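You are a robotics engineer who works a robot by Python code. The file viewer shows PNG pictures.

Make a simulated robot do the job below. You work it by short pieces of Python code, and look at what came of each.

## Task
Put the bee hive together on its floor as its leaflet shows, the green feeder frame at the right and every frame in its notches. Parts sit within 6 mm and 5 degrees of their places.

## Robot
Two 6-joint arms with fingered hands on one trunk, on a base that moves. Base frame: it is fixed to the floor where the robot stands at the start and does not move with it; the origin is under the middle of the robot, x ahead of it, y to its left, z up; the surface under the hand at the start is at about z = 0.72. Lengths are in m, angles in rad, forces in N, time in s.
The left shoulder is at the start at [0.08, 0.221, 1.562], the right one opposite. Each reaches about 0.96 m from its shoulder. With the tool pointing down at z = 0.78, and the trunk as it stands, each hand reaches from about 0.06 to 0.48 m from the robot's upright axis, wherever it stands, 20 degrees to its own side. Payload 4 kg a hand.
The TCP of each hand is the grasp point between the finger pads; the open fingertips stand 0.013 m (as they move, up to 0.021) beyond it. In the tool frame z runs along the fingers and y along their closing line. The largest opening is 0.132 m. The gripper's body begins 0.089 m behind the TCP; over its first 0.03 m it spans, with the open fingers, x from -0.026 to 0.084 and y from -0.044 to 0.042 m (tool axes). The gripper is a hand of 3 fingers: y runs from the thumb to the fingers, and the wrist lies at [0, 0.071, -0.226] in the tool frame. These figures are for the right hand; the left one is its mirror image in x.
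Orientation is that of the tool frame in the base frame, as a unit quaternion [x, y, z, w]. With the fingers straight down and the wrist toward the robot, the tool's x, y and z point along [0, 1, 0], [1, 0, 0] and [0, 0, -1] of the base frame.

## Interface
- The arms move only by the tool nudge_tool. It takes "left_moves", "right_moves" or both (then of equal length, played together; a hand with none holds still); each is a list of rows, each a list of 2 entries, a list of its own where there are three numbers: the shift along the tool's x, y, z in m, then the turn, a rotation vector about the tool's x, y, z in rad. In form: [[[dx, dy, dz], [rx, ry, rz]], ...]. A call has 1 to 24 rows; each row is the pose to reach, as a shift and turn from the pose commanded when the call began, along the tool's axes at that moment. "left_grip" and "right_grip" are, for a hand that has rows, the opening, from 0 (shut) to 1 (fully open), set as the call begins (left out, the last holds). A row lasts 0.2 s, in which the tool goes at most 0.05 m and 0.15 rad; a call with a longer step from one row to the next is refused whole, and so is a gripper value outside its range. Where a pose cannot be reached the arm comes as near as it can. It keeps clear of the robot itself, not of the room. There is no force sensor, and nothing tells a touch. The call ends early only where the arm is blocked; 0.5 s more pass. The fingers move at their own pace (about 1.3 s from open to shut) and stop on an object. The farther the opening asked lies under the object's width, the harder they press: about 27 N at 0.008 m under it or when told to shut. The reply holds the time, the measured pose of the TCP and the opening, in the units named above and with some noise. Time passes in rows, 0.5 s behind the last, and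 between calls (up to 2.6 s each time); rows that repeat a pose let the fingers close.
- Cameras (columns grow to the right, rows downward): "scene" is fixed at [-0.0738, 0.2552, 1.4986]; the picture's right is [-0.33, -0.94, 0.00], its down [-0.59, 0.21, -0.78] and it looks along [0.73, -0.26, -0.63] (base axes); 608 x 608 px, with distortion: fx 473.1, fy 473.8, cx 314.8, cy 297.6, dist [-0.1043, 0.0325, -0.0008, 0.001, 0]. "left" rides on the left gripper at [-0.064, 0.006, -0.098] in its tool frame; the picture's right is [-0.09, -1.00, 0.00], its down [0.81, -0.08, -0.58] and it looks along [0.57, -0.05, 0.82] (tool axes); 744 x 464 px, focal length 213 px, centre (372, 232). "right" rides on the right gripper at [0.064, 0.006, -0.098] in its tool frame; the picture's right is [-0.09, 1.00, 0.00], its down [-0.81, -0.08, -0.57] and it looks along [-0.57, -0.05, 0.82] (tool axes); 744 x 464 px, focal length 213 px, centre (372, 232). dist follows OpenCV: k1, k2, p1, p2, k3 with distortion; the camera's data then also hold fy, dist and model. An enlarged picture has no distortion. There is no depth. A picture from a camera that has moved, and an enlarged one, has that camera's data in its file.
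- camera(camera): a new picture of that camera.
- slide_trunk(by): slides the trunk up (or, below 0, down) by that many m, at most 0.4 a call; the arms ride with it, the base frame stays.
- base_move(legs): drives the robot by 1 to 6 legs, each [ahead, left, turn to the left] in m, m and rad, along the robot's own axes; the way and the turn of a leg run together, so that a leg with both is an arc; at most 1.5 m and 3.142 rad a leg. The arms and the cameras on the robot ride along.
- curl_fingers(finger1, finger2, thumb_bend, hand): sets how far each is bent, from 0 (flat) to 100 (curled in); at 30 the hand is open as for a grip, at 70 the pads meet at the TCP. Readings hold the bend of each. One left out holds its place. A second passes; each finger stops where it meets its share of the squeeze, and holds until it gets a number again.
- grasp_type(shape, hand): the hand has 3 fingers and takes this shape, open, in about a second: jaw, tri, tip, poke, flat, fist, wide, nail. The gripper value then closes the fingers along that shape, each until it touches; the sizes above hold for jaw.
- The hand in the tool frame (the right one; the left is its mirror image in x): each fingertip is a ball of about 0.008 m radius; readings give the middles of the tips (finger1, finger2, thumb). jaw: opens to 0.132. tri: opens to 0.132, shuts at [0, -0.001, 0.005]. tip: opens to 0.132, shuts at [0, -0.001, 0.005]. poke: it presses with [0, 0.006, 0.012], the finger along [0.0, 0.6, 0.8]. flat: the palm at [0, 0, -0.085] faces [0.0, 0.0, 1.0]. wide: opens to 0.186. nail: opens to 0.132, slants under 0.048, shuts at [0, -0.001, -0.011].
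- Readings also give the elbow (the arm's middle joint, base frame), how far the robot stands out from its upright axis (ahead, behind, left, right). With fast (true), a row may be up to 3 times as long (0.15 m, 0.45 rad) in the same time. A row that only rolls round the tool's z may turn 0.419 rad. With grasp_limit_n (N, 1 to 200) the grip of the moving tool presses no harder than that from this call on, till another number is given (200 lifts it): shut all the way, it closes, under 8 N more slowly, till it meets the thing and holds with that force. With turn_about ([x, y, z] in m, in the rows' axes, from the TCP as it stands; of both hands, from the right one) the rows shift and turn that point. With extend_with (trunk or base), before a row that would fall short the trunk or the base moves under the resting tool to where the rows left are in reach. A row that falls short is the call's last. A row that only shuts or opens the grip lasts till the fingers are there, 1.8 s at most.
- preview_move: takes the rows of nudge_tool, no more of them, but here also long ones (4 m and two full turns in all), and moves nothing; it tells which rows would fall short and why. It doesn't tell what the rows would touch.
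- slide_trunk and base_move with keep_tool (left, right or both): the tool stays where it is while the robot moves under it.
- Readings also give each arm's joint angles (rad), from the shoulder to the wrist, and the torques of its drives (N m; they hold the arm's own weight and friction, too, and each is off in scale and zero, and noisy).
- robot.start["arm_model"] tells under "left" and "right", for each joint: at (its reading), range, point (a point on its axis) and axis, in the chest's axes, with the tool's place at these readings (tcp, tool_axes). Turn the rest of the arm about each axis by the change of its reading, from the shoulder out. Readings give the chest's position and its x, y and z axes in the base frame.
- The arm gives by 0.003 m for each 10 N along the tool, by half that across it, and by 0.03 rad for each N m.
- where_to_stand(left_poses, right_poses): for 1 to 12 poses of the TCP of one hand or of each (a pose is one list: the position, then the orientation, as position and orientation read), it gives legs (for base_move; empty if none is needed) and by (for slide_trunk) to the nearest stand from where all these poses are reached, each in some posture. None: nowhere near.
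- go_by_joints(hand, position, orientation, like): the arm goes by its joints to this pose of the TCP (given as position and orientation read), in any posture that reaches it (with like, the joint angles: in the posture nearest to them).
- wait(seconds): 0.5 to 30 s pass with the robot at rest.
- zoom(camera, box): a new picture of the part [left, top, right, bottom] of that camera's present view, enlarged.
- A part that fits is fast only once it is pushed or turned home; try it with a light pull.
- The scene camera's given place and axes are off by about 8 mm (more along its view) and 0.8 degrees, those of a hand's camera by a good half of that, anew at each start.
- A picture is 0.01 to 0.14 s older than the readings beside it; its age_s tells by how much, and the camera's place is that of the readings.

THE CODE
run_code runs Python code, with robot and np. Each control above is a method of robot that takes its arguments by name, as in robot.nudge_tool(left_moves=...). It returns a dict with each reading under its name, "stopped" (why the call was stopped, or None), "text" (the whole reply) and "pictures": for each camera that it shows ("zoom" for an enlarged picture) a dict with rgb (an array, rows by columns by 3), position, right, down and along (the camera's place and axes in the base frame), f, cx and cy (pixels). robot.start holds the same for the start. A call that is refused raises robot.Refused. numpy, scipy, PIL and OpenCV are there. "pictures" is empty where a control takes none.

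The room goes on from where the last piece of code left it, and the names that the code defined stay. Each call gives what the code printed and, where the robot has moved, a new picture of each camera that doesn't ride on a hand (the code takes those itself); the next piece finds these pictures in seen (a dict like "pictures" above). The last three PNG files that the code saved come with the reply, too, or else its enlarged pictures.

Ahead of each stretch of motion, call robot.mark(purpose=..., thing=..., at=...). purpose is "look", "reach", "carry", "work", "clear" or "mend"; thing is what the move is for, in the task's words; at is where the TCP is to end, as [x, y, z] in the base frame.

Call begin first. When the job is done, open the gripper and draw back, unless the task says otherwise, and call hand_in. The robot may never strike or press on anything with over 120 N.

Request:
begin()

```text
The code runs in /workdir/runs/start0.
time: 0.0
left_position: [0.6331, 0.2505, 0.9857]
left_orientation: [0.707, 0.707, 0.0, -0.001]
left_width: 0.1319
left_shape: jaw
left_bend: [30.0, 30.0, 30.0]
left_fingertips: [[-0.0121, 0.0738, 0.0049], [0.012, 0.0737, 0.0053], [0.0, -0.0756, 0.0038]]
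left_joint angles: [0.049, 0.812, 0.0, 0.517, -0.035, -2.025, -0.052]
left_joint torques: [-0.36, 23.11, -0.41, 8.18, -0.01, -0.41, -0.08]
left_elbow: [0.3785, 0.2362, 1.3328]
right_position: [0.5893, -0.3399, 0.9512]
right_orientation: [0.706, 0.708, -0.001, 0.0]
right_width: 0.132
right_shape: jaw
right_bend: [30.0, 30.0, 30.0]
right_fingertips: [[0.0124, 0.0739, 0.0046], [-0.012, 0.0733, 0.005], [0.0, -0.0751, 0.0042]]
right_joint angles: [0.202, 0.675, 0.0, 0.667, -0.143, -2.023, -0.218]
right_joint torques: [2.65, 19.24, -0.71, 8.07, -0.17, -0.65, -0.03]
right_elbow: [0.3402, -0.2742, 1.2932]
trunk travel left (down, up): [-0.815, 0.025]
robot x, y, heading: [-0.0032, -0.0015, 0.002]
stands out: [0.761, 0.29, 0.296, 0.386]
chest position: [0.0062, -0.0001, 1.5626]
chest axes: [[1.0, 0.0, -0.0037], [0.0, 1.0, 0.0002], [0.0037, -0.0002, 1.0]]
at 0 s; pictures: scene
```

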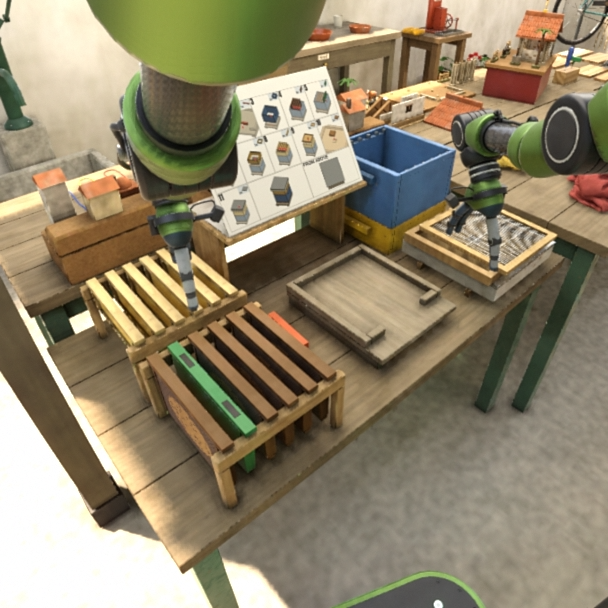

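```python
from PIL import Image
import json
def save(p,name):
    Image.fromarray(p['rgb']).save(name)
r=robot.zoom(camera='scene',box=[200,55,380,235])
print(r['text'])
save(r['pictures']['zoom'],'z1.png')
for c in ['left','right']:
    r=robot.camera(camera=c); save(r['pictures'][c],c+'.png')
    print({k:v for k,v in r['pictures'][c].items() if k!='rgb'})
print(robot.start.keys())
print(robot.start['arm_model'])
```

```text
3.25 times; it has an f, cx and cy of its own
{'position': array([0.6385, 0.1862, 1.0833]), 'right': array([-0.9956, -0.0936,  0.0014]), 'down': array([-0.0757,  0.8134,  0.5768]), 'along': array([-0.0551,  0.5741, -0.8169]), 'f': 212.7, 'cx': 372.0, 'cy': 232.0, 'age_s': 0.021}
{'position': array([ 0.5963, -0.2743,  1.0483]), 'right': array([ 0.9956, -0.0937, -0.0013]), 'down': array([-0.0759, -0.8144,  0.5753]), 'along': array([-0.055 , -0.5727, -0.818 ]), 'f': 212.7, 'cx': 372.0, 'cy': 232.0, 'age_s': 0.042}
dict_keys(['stopped', 'text', 'time', 'left_position', 'left_orientation', 'left_width', 'left_shape', 'left_bend', 'left_fingertips', 'left_joint angles', 'left_joint torques', 'left_elbow', 'right_position', 'right_orientation', 'right_width', 'right_shape', 'right_bend', 'right_fingertips', 'right_joint angles', 'right_joint torques', 'right_elbow', 'trunk travel left (down, up)', 'robot x, y, heading', 'stands out', 'chest position', 'chest axes', 'pictures', 'arm_model'])
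{'left': {'at': [0.04922, 0.81228, 0.0, 0.51714, -0.03508, -2.02528, -0.05306], 'range': [[-1.8675, 1.8675], [-1.15192, 2.16421], [0.0, 0.0], [0.03491, 2.56563], [-2.86234, 2.86234], [-2.00713, 2.00713], [-3.00197, 3.00197]], 'point': [[0.0738, 0.2212, 0.104], [0.0742, 0.2212, 0.0004], [0.1561, 0.2252, -0.0767], [0.373, 0.2358, -0.2289], [0.4703, 0.2406, -0.2916], [0.6961, 0.2517, -0.3463], [0.6514, 0.2517, -0.4001]], 'axis': [[-0.0037, 0.0002, 1.0], [0.0492, -0.9988, 0.0004], [0.0, 0.0, 0.0], [0.0492, -0.9988, 0.0004], [-0.9707, -0.0477, 0.2354], [0.0409, -0.9986, -0.0336], [0.6388, 0.0002, 0.7694]], 'slides': [False, False, False, False, False, False, False], 'tcp': [0.6266, 0.2516, -0.5723], 'tool_axes': [[-0.0001, 1.0, -0.0003], [1.0, 0.0001, 0.0052], [0.0052, -0.0003, -1.0]]}, 'right': {'at': [0.20193, 0.67579, 0.0, 0.66602, -0.14329, -2.02336, -0.21886], 'range': [[-1.8675, 1.8675], [-1.15192, 2.16421], [0.0, 0.0], [0.03491, 2.56563], [-2.86234, 2.86234], [-2.00713, 2.00713], [-3.00197, 3.00197]], 'point': [[0.0738, -0.2204, 0.1041], [0.0742, -0.2204, 0.0005], [0.1435, -0.2346, -0.087], [0.334, -0.2735, -0.2674], [0.4302, -0.2932, -0.3288], [0.6523, -0.3386, -0.3808], [0.6077, -0.3386, -0.4347]], 'axis': [[0.0037, -0.0002, -1.0], [-0.2006, -0.9797, -0.0005], [0.0, 0.0, 0.0], [-0.2006, -0.9797, -0.0005], [0.9549, -0.1954, -0.2234], [-0.1673, -0.9761, 0.1388], [-0.6381, -0.0001, -0.7699]], 'slides': [False, False, False, False, False, False, False], 'tcp': [0.583, -0.3387, -0.6068], 'tool_axes': [[0.0001, 1.0, -0.0002], [1.0, -0.0001, 0.0061], [0.0061, -0.0002, -1.0]]}}
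at 0 s; pictures: z1.png, left.png, right.png
```

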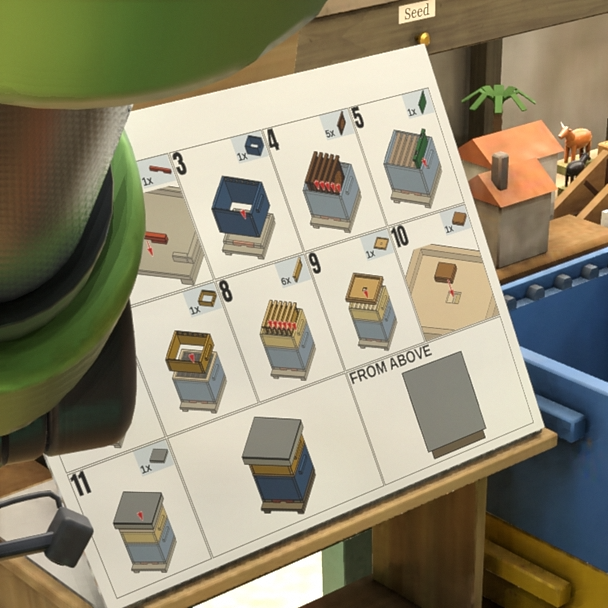

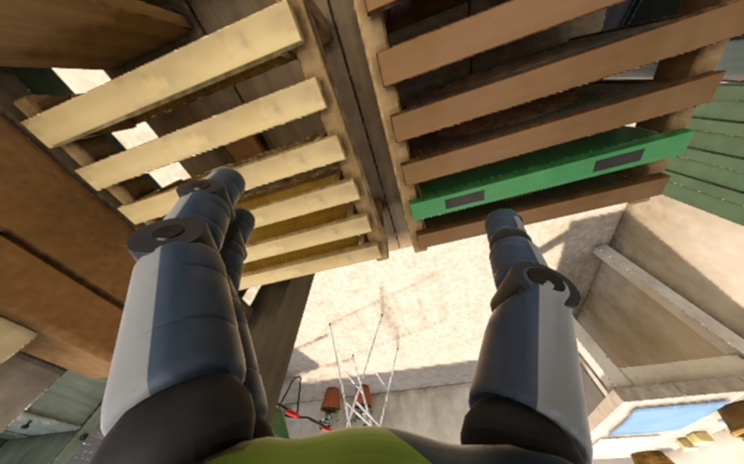

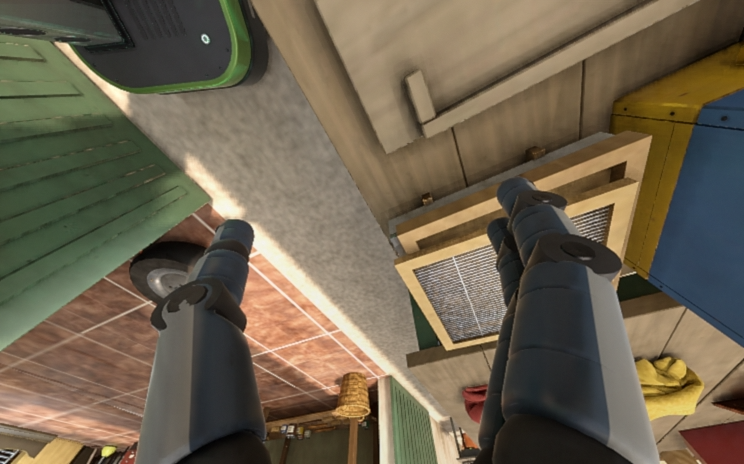

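```python
def zoom(cam,box,name):
    r=robot.zoom(camera=cam,box=box); p=r['pictures']['zoom']; save(p,name); return p
a=zoom('scene',[230,85,300,155],'z1.png')
b=zoom('scene',[280,75,350,145],'z2.png')
c=zoom('scene',[280,115,360,195],'z3.png')
```

```text
at 0 s; pictures: z1.png, z2.png, z3.png
```

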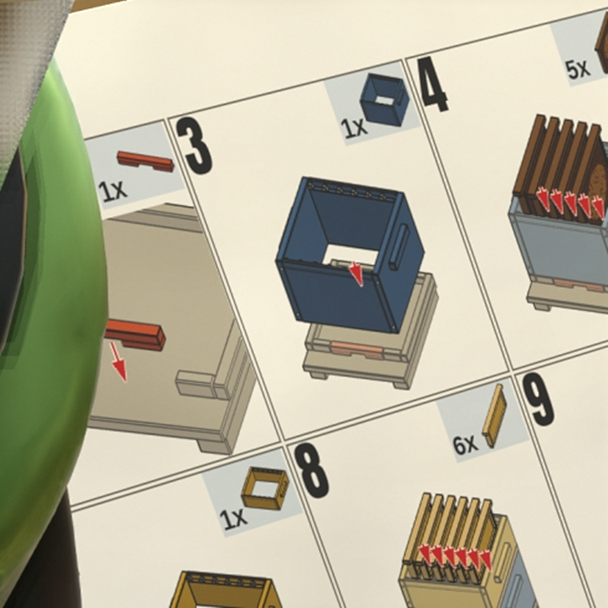

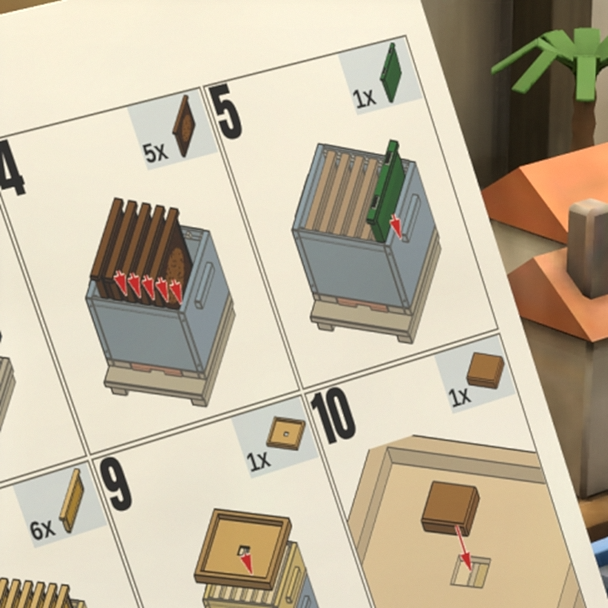

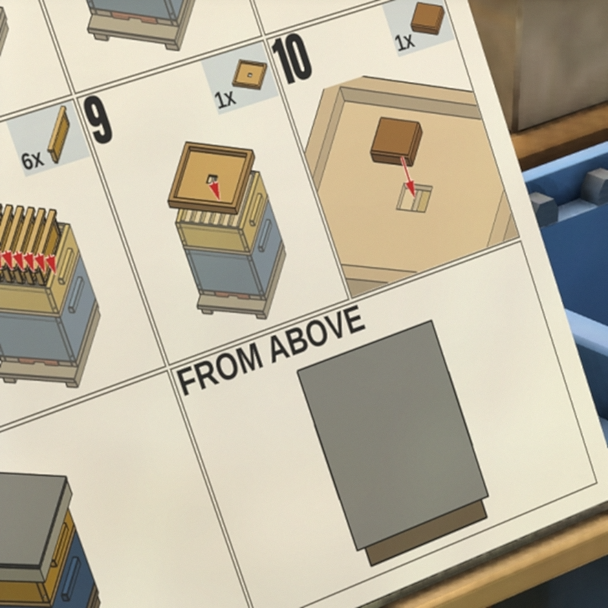

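```python
a=zoom('scene',[270,220,470,420],'z1.png')
b=zoom('scene',[330,110,570,350],'z2.png')
c=zoom('scene',[70,230,360,520],'z3.png')
```

```text
at 0 s; pictures: z1.png, z2.png, z3.png
```

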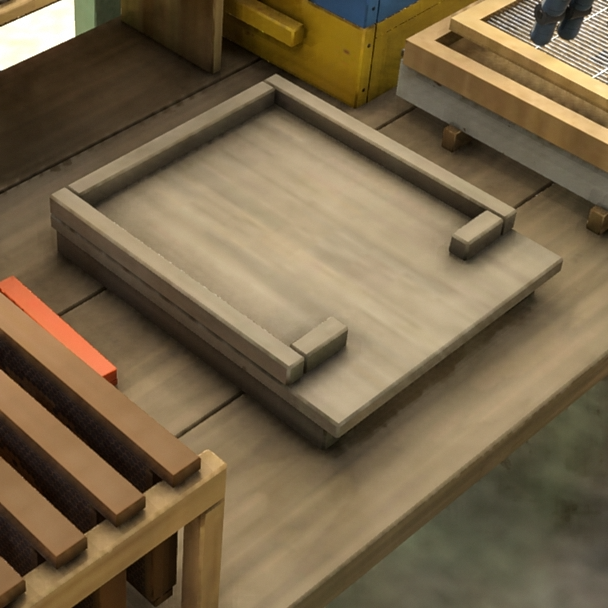

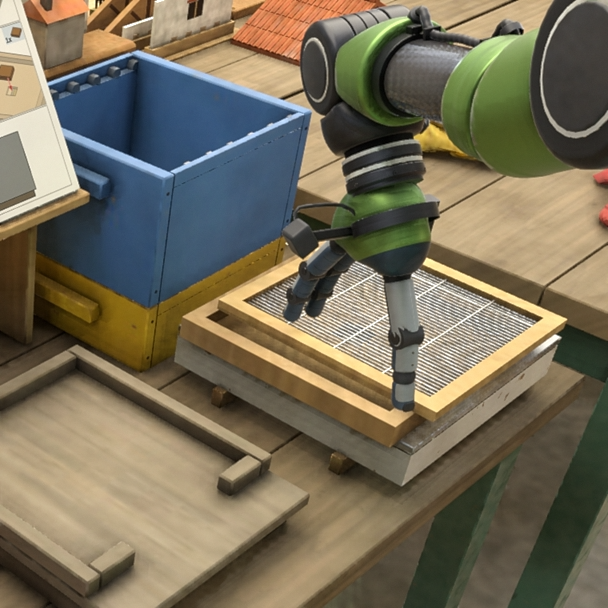

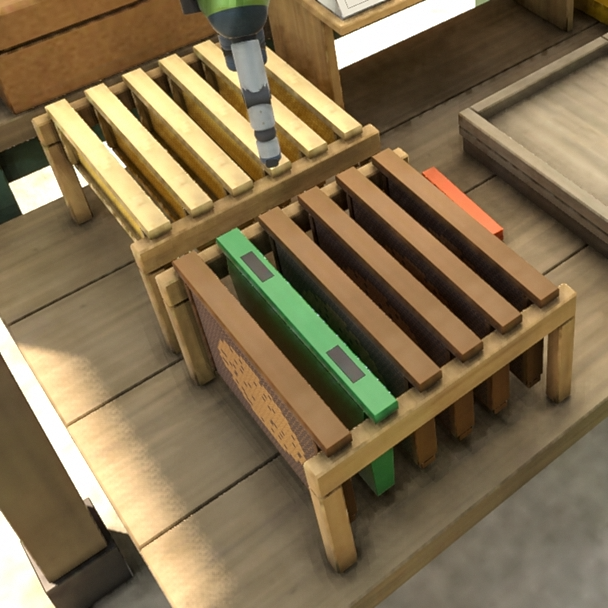

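```python
import cv2
print({k:v for k,v in robot.start['pictures']['scene'].items() if k!='rgb'})
print({k:v for k,v in a.items() if k!='rgb'})
a=zoom('left',[120,0,420,300],'z1.png')
b=zoom('right',[380,60,744,400],'z2.png')
c=zoom('scene',[200,150,300,250],'z3.png')
```

```text
{'position': array([-0.0738,  0.2552,  1.4986]), 'right': array([-0.3334, -0.9428,  0.    ]), 'down': array([-0.5929,  0.2096, -0.7775]), 'along': array([ 0.733 , -0.2592, -0.6289]), 'f': 473.1, 'cx': 314.8, 'cy': 297.6, 'fy': 473.8, 'dist': array([-0.1043,  0.0325, -0.0008,  0.001 ,  0.    ]), 'model': 'radial', 'age_s': 0.097}
{'position': array([-0.0738,  0.2552,  1.4986]), 'right': array([-0.3334, -0.9428,  0.    ]), 'down': array([-0.5929,  0.2096, -0.7775]), 'along': array([ 0.733 , -0.2592, -0.6289]), 'f': 1416.0, 'cx': 135.3, 'cy': 235.0, 'age_s': 0.097}
at 0 s; pictures: z1.png, z2.png, z3.png
```

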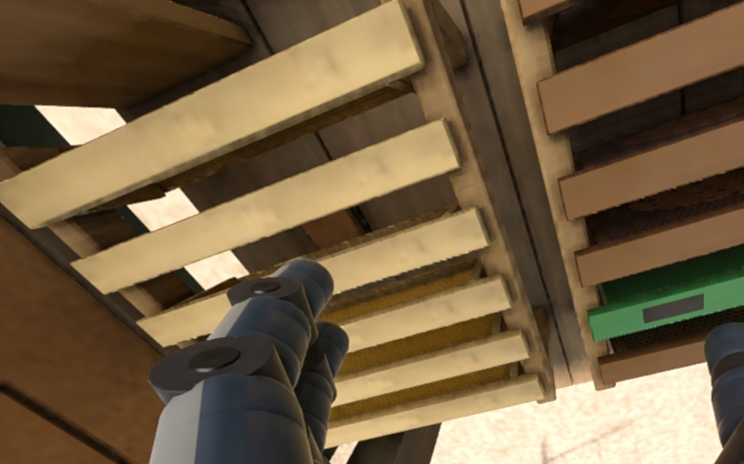

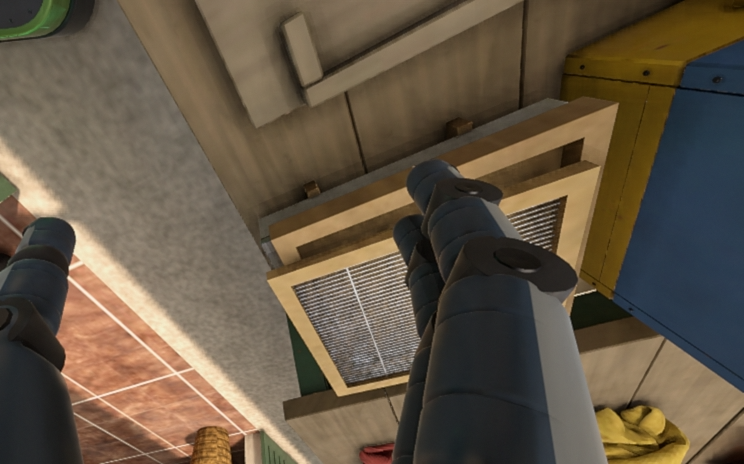

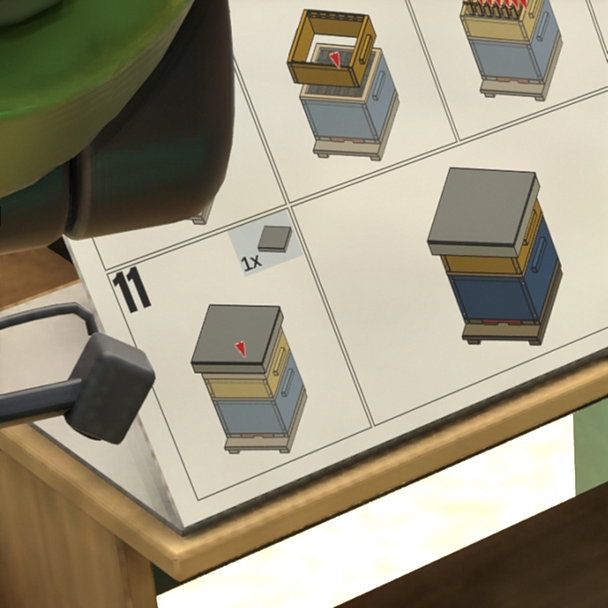

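```python
from scipy.spatial.transform import Rotation as Rot
from scipy.optimize import least_squares
np.set_printoptions(precision=4,suppress=True,linewidth=160)
def camR(p):
    M=np.array([p['right'],p['down'],p['along']]).T
    u,s,vt=np.linalg.svd(M); return u@vt
def ray(p,u,v):
    if 'dist' in p:
        K=np.array([[p['f'],0,p['cx']],[0,p.get('fy',p['f']),p['cy']],[0,0,1.]])
        x,y=cv2.undistortPoints(np.array([[[u,v]]],float),K,np.array(p['dist'],float))[0,0]
    else:
        x,y=(u-p['cx'])/p['f'],(v-p['cy'])/p['f']
    d=camR(p)@np.array([x,y,1.]); return np.array(p['position'],float),d/np.linalg.norm(d)
def onz(p,u,v,z):
    o,d=ray(p,u,v); return o+d*(z-o[2])/d[2]
def proj(p,X):
    X=np.atleast_2d(np.array(X,float)); c=(X-p['position'])@camR(p)
    x,y=c[:,0]/c[:,2],c[:,1]/c[:,2]
    if 'dist' in p:
        k1,k2,p1,p2,k3=p['dist']; r2=x*x+y*y; k=1+k1*r2+k2*r2*r2+k3*r2**3
        x,y=x*k+2*p1*x*y+p2*(r2+2*x*x), y*k+p1*(r2+2*y*y)+2*p2*x*y
    return np.c_[x*p['f']+p['cx'],y*p.get('fy',p['f'])+p['cy']]
def tri(*obs):
    A=np.zeros((3,3));b=np.zeros(3);rs=[]
    for p,u,v in obs:
        o,d=ray(p,u,v);M=np.eye(3)-np.outer(d,d);A+=M;b+=M@o;rs.append((o,M))
    X=np.linalg.solve(A,b)
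    return X,[round(float(np.linalg.norm(M@(X-o))),4) for o,M in rs]
def zm(cam,box):
    return robot.zoom(camera=cam,box=[int(v) for v in box])['pictures']['zoom']
def cam(c): return robot.camera(camera=c)['pictures'][c]
S0=cam('scene');L0=cam('left');R0=cam('right')
zF=zm('scene',[270,220,470,420]); zB=zm('scene',[330,110,570,350]); zK=zm('scene',[70,230,360,520])
zL=zm('left',[120,0,420,300]); zR=zm('right',[380,60,744,400])
print('floor FR',tri((zF,562,260),(zR,256,127)))
print('stub',tri((zF,450,236),(zR,283,22)))
print('roof batten', tri((zB,331,457),(zR,304,186)))
print('excl FL', tri((zB,435,412),(zR,267,277)))
print('excl BL', tri((zB,218,300),(zR,600,166)))
print('excl FR', tri((zB,565,318),(zR,338,395)))
print('crown BL', tri((zB,181,316),(zR,618,103)))
print('crown FL', tri((zB,393,428),(zR,270,225)))
print('green near L', tri((zK,380,413),(L0,692,129)))
print('green far L', tri((zK,217,238),(L0,414,219)))
print('green far R', tri((zK,236,229),(L0,411,201)))
print('brown near L', tri((zK,329,449),(L0,663,190)))
for pt in [(336,428),(562,260)]: print(onz(zF,*pt,0.76))
for pt in [(52,195),(275,75),(288,366),(515,210)]: print(onz(zF,*pt,0.78))
```

```text
floor FR (array([ 0.6079, -0.34  ,  0.7934]), [0.003, 0.003])
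stub (array([ 0.6345, -0.2634,  0.8134]), [0.0119, 0.0119])
roof batten (array([ 0.6508, -0.3955,  0.7952]), [0.0054, 0.0054])
excl FL (array([ 0.606 , -0.4548,  0.8632]), [0.0027, 0.0027])
excl BL (array([ 0.8641, -0.3788,  0.8488]), [0.0099, 0.0099])
excl FR (array([ 0.6967, -0.688 ,  0.8602]), [0.0078, 0.0078])
crown BL (array([ 0.8699, -0.3388,  0.8323]), [0.0107, 0.0107])
crown FL (array([ 0.6097, -0.4104,  0.8524]), [0.0052, 0.0052])
green near L (array([0.3643, 0.2013, 0.8849]), [0.008, 0.008])
green far L (array([0.5844, 0.3027, 0.8943]), [0.0038, 0.0038])
green far R (array([0.5915, 0.2842, 0.8929]), [0.005, 0.005])
brown near L (array([0.3439, 0.249 , 0.8881]), [0.0028, 0.0028])
[ 0.5342 -0.1109  0.76  ]
[ 0.6412 -0.365   0.76  ]
[0.8371 0.007  0.78  ]
[ 0.9451 -0.2441  0.78  ]
[ 0.5847 -0.095   0.78  ]
[ 0.6903 -0.3472  0.78  ]
at 0 s; pictures: 019_zoom.png, 020_zoom.png, 021_zoom.png
```

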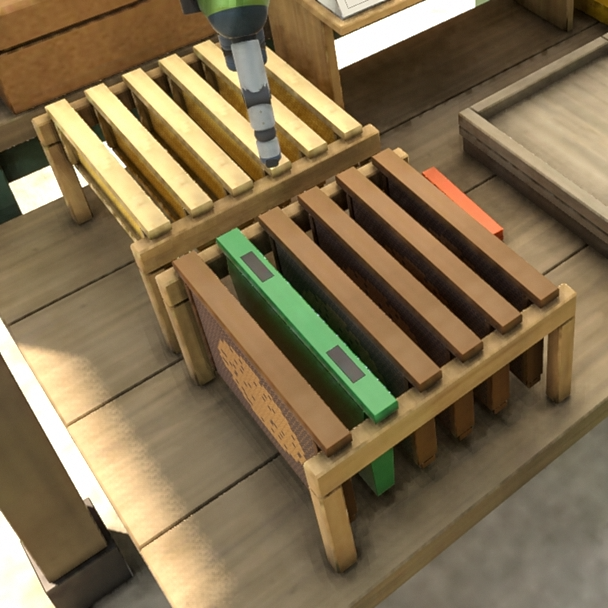

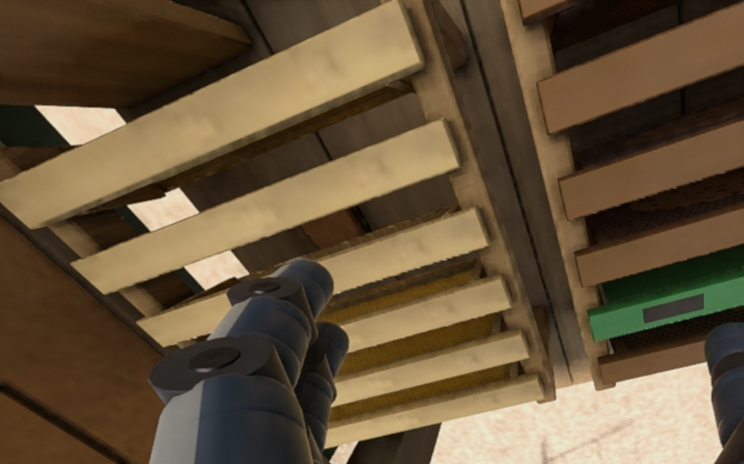

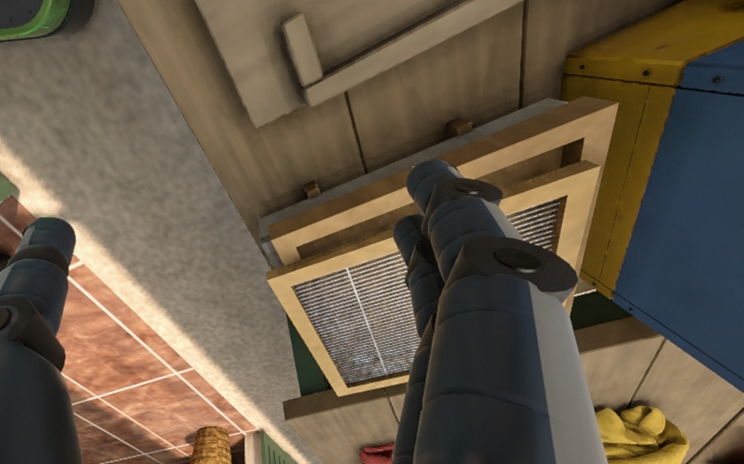

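```python
st=robot.start
def pose(r,h):
    return np.array(r[h+'_position'],float),Rot.from_quat(r[h+'_orientation']).as_matrix()
def tips(r,h):
    p,R=pose(r,h); return p+np.array(r[h+'_fingertips'])@R.T
from PIL import ImageDraw
Z={}
def show(p,name,pts=None,lines=None,col=(255,0,0),r=3,gamma=None):
    a=p['rgb']
    if gamma: a=(255*(a/255.)**gamma).astype(np.uint8)
    im=Image.fromarray(a).convert('RGB'); d=ImageDraw.Draw(im)
    if pts is not None:
        for i,(u,v) in enumerate(proj(p,pts)):
            d.ellipse([u-r,v-r,u+r,v+r],outline=col)
    if lines is not None:
        for A,B in lines:
            A=np.array(A,float);B=np.array(B,float)
            P=A+np.linspace(0,1,12)[:,None]*(B-A)
            ok=((P-p['position'])@camR(p))[:,2]>0.01
            if ok.sum()>1: d.line([tuple(x) for x in proj(p,P[ok])],fill=col,width=1)
    im.save(name)
Z['tl']=zm('scene',[145,230,245,330]); Z['tr']=zm('scene',[430,185,530,285])
show(Z['tl'],'z1.png',tips(st,'left')); show(Z['tr'],'z2.png',tips(st,'right'))
print(proj(Z['tl'],tips(st,'left')),proj(Z['tr'],tips(st,'right')))
Z['red']=zm('scene',[240,275,340,375]); show(Z['red'],'z3.png')
print(proj(L0,tips(st,'left')),proj(R0,tips(st,'right')))
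```

```text
[[263.2077 211.6143]
 [187.1133 227.1415]
 [290.4055 503.1393]] [[130.1068 331.695 ]
 [186.3274 321.8444]
 [403.557  543.4445]]
[[230.6568 189.6677]
 [243.059  227.718 ]
 [499.6396 232.023 ]] [[510.6238 192.3632]
 [497.6781 230.653 ]
 [243.6014 234.7542]]
at 0 s; pictures: z1.png, z2.png, z3.png
```

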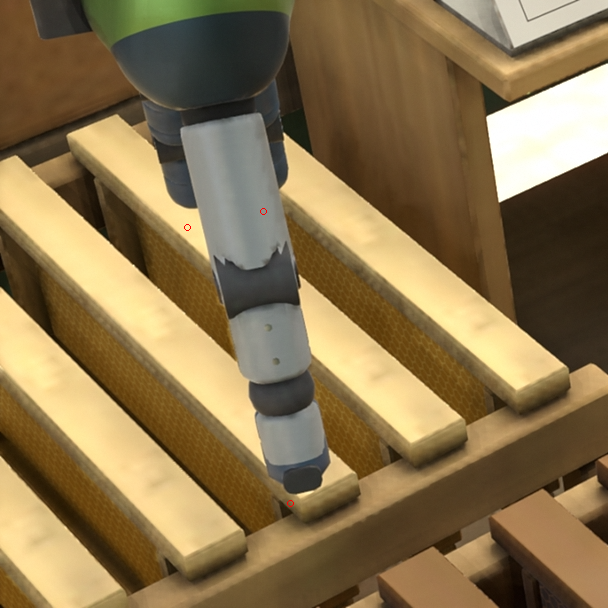

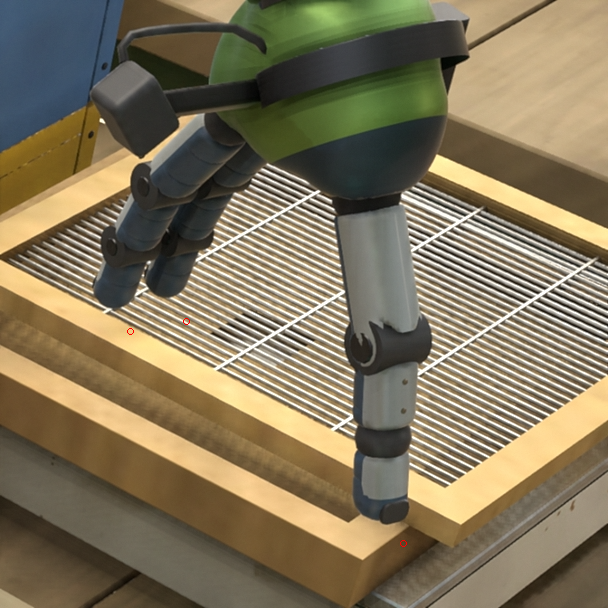

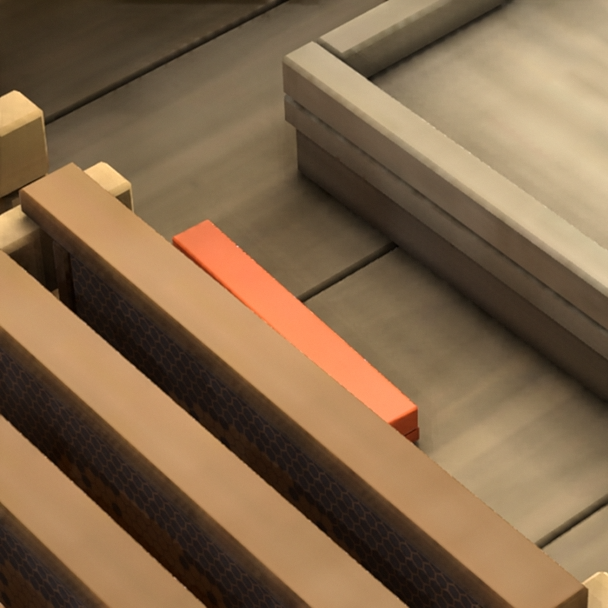

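```python
Z['f1']=zm('scene',[335,290,435,390]); Z['f2']=zm('scene',[390,245,490,345]); Z['f3']=zm('scene',[330,200,430,300])
show(Z['f1'],'z1.png');show(Z['f2'],'z2.png');show(Z['f3'],'z3.png')
```

```text
at 0 s; pictures: z1.png, z2.png, z3.png
```

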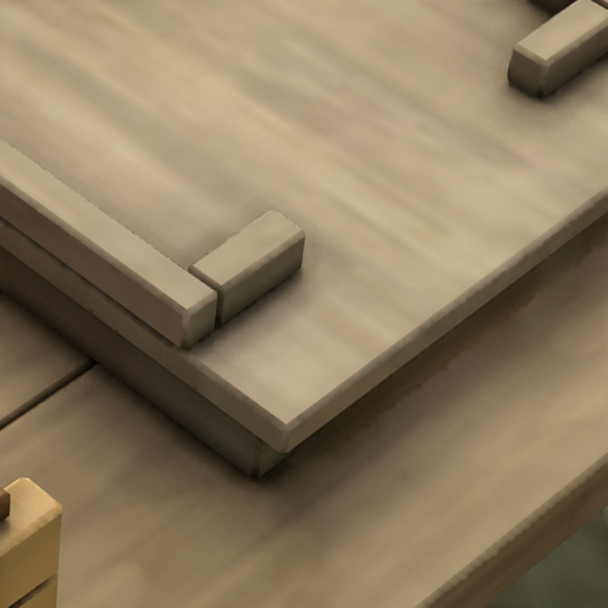

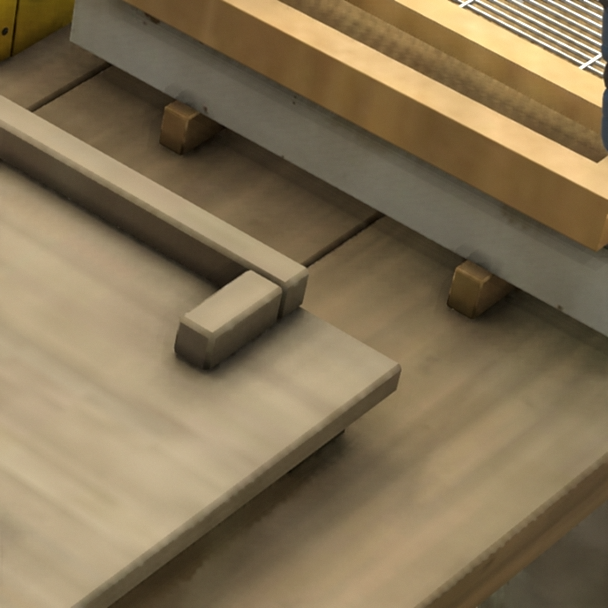

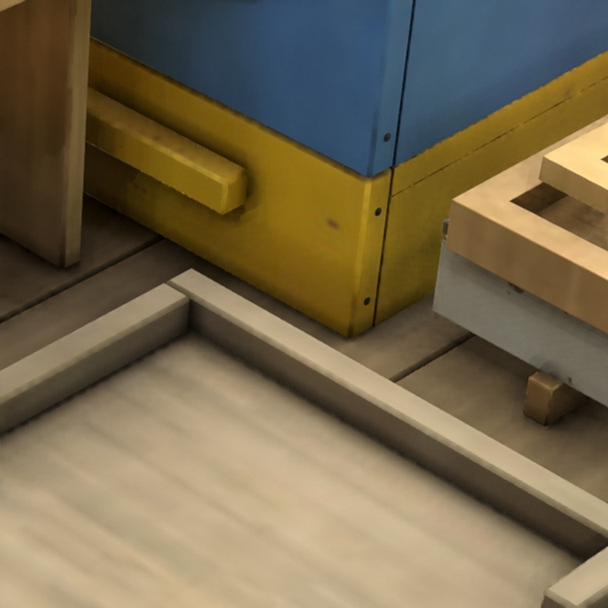

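```python
Z['r1']=zm('right',[350,55,540,175]); Z['r2']=zm('right',[360,170,550,290]); Z['r3']=zm('right',[520,70,744,210])
show(Z['r1'],'z1.png',gamma=0.7);show(Z['r2'],'z2.png',tips(st,'right'),gamma=0.7);show(Z['r3'],'z3.png',gamma=0.7)
```

```text
at 0 s; pictures: z1.png, z2.png, z3.png
```

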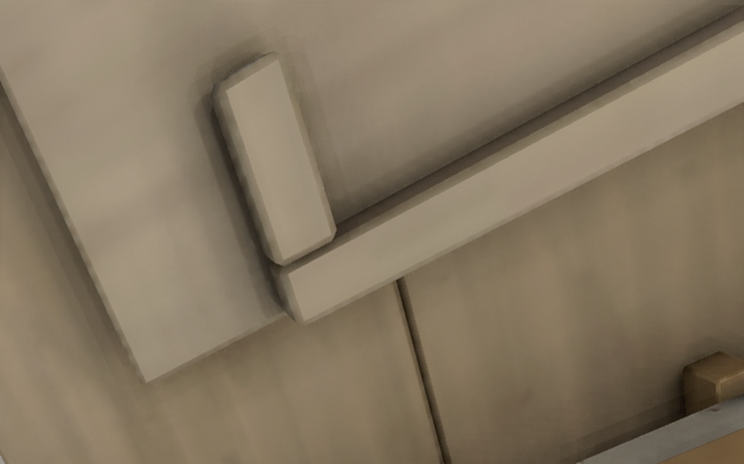

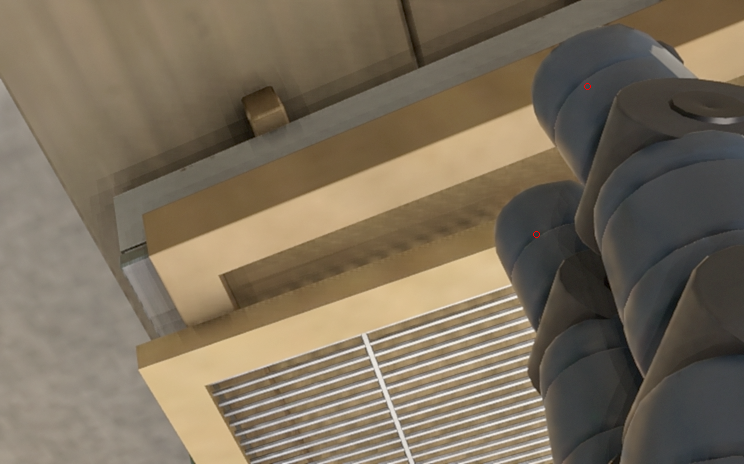

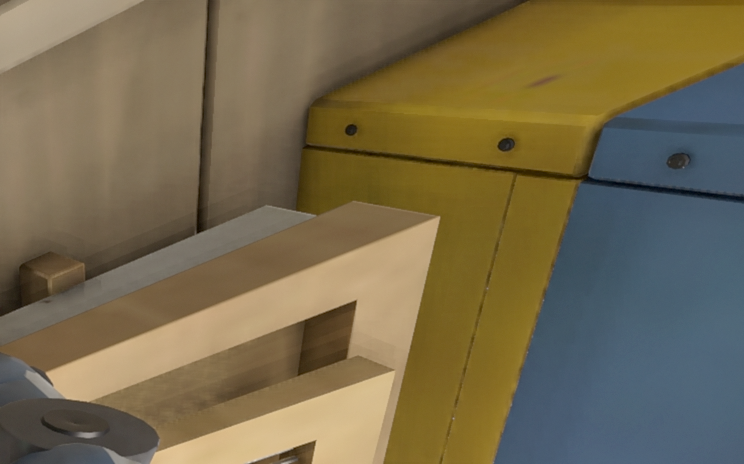

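```python
Z['s1']=zm('scene',[465,210,565,310]); Z['b1']=zm('scene',[345,115,465,235]); Z['s2']=zm('scene',[390,190,490,290])
show(Z['s1'],'z1.png');show(Z['b1'],'z2.png');show(Z['s2'],'z3.png')
```

```text
at 0 s; pictures: z1.png, z2.png, z3.png
```

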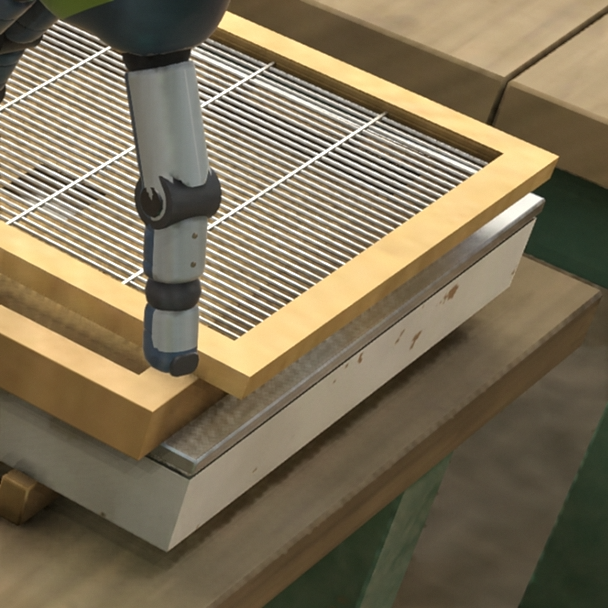

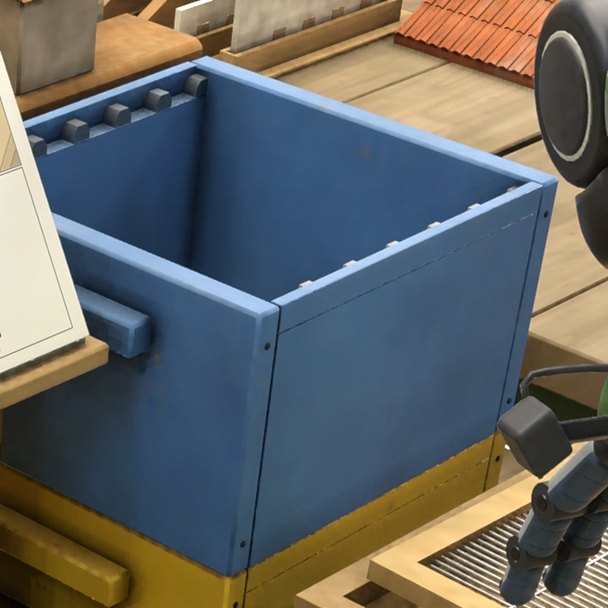

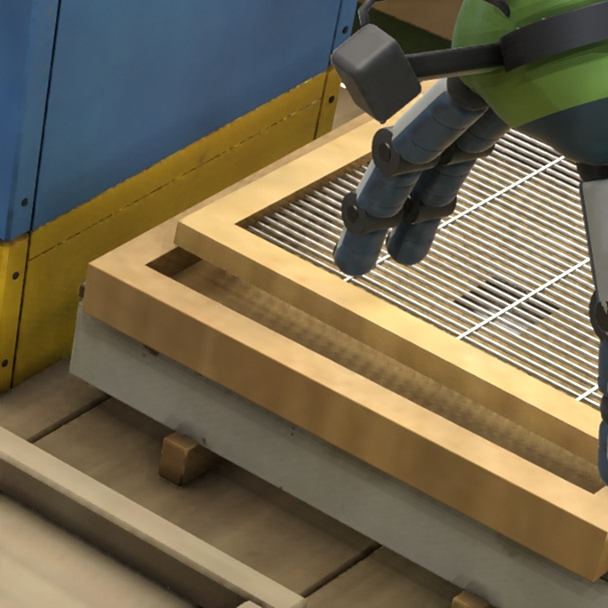

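```python
Z['k1']=zm('scene',[135,300,235,400]); Z['k2']=zm('scene',[195,375,315,495]); Z['k3']=zm('scene',[255,340,355,440])
show(Z['k1'],'z1.png');show(Z['k2'],'z2.png');show(Z['k3'],'z3.png')
```

```text
at 0 s; pictures: z1.png, z2.png, z3.png
```

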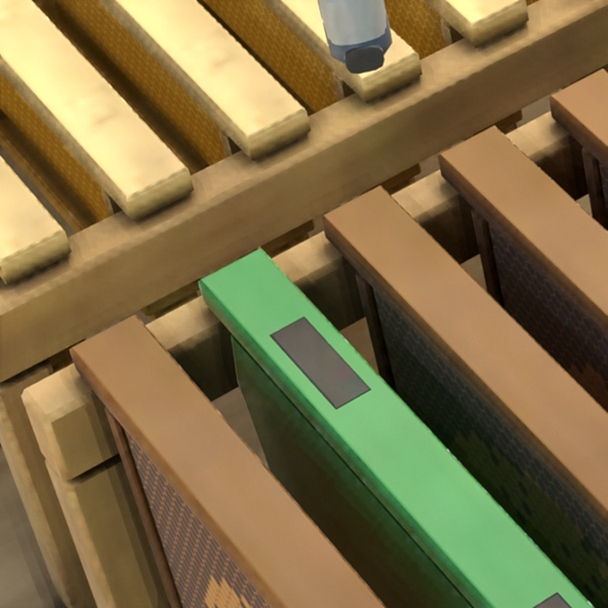

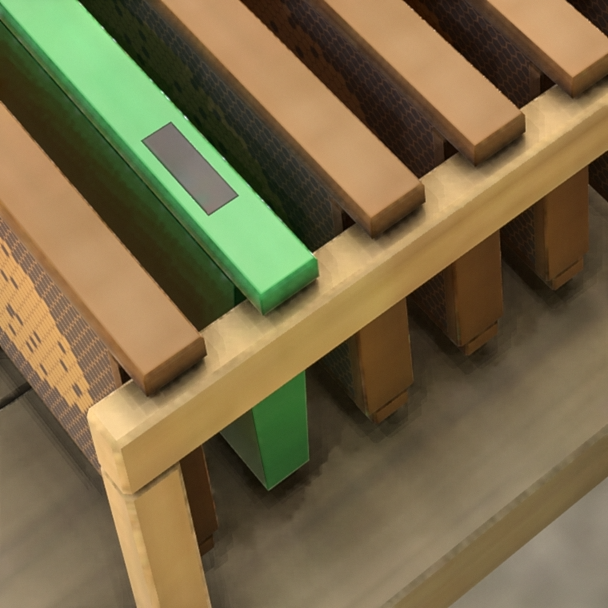

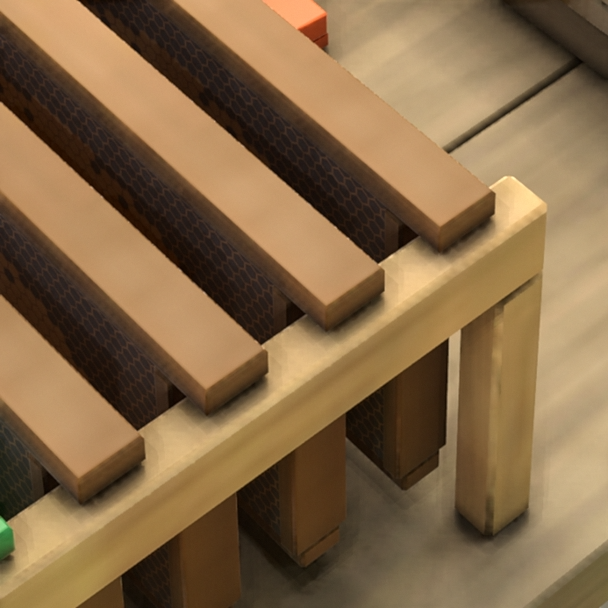

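```python
Z['l1']=zm('left',[310,110,550,260]); Z['l2']=zm('left',[560,60,744,210]); Z['l3']=zm('left',[230,0,470,150])
show(Z['l1'],'z1.png',tips(st,'left'));show(Z['l2'],'z2.png');show(Z['l3'],'z3.png')
```

```text
at 0 s; pictures: z1.png, z2.png, z3.png
```

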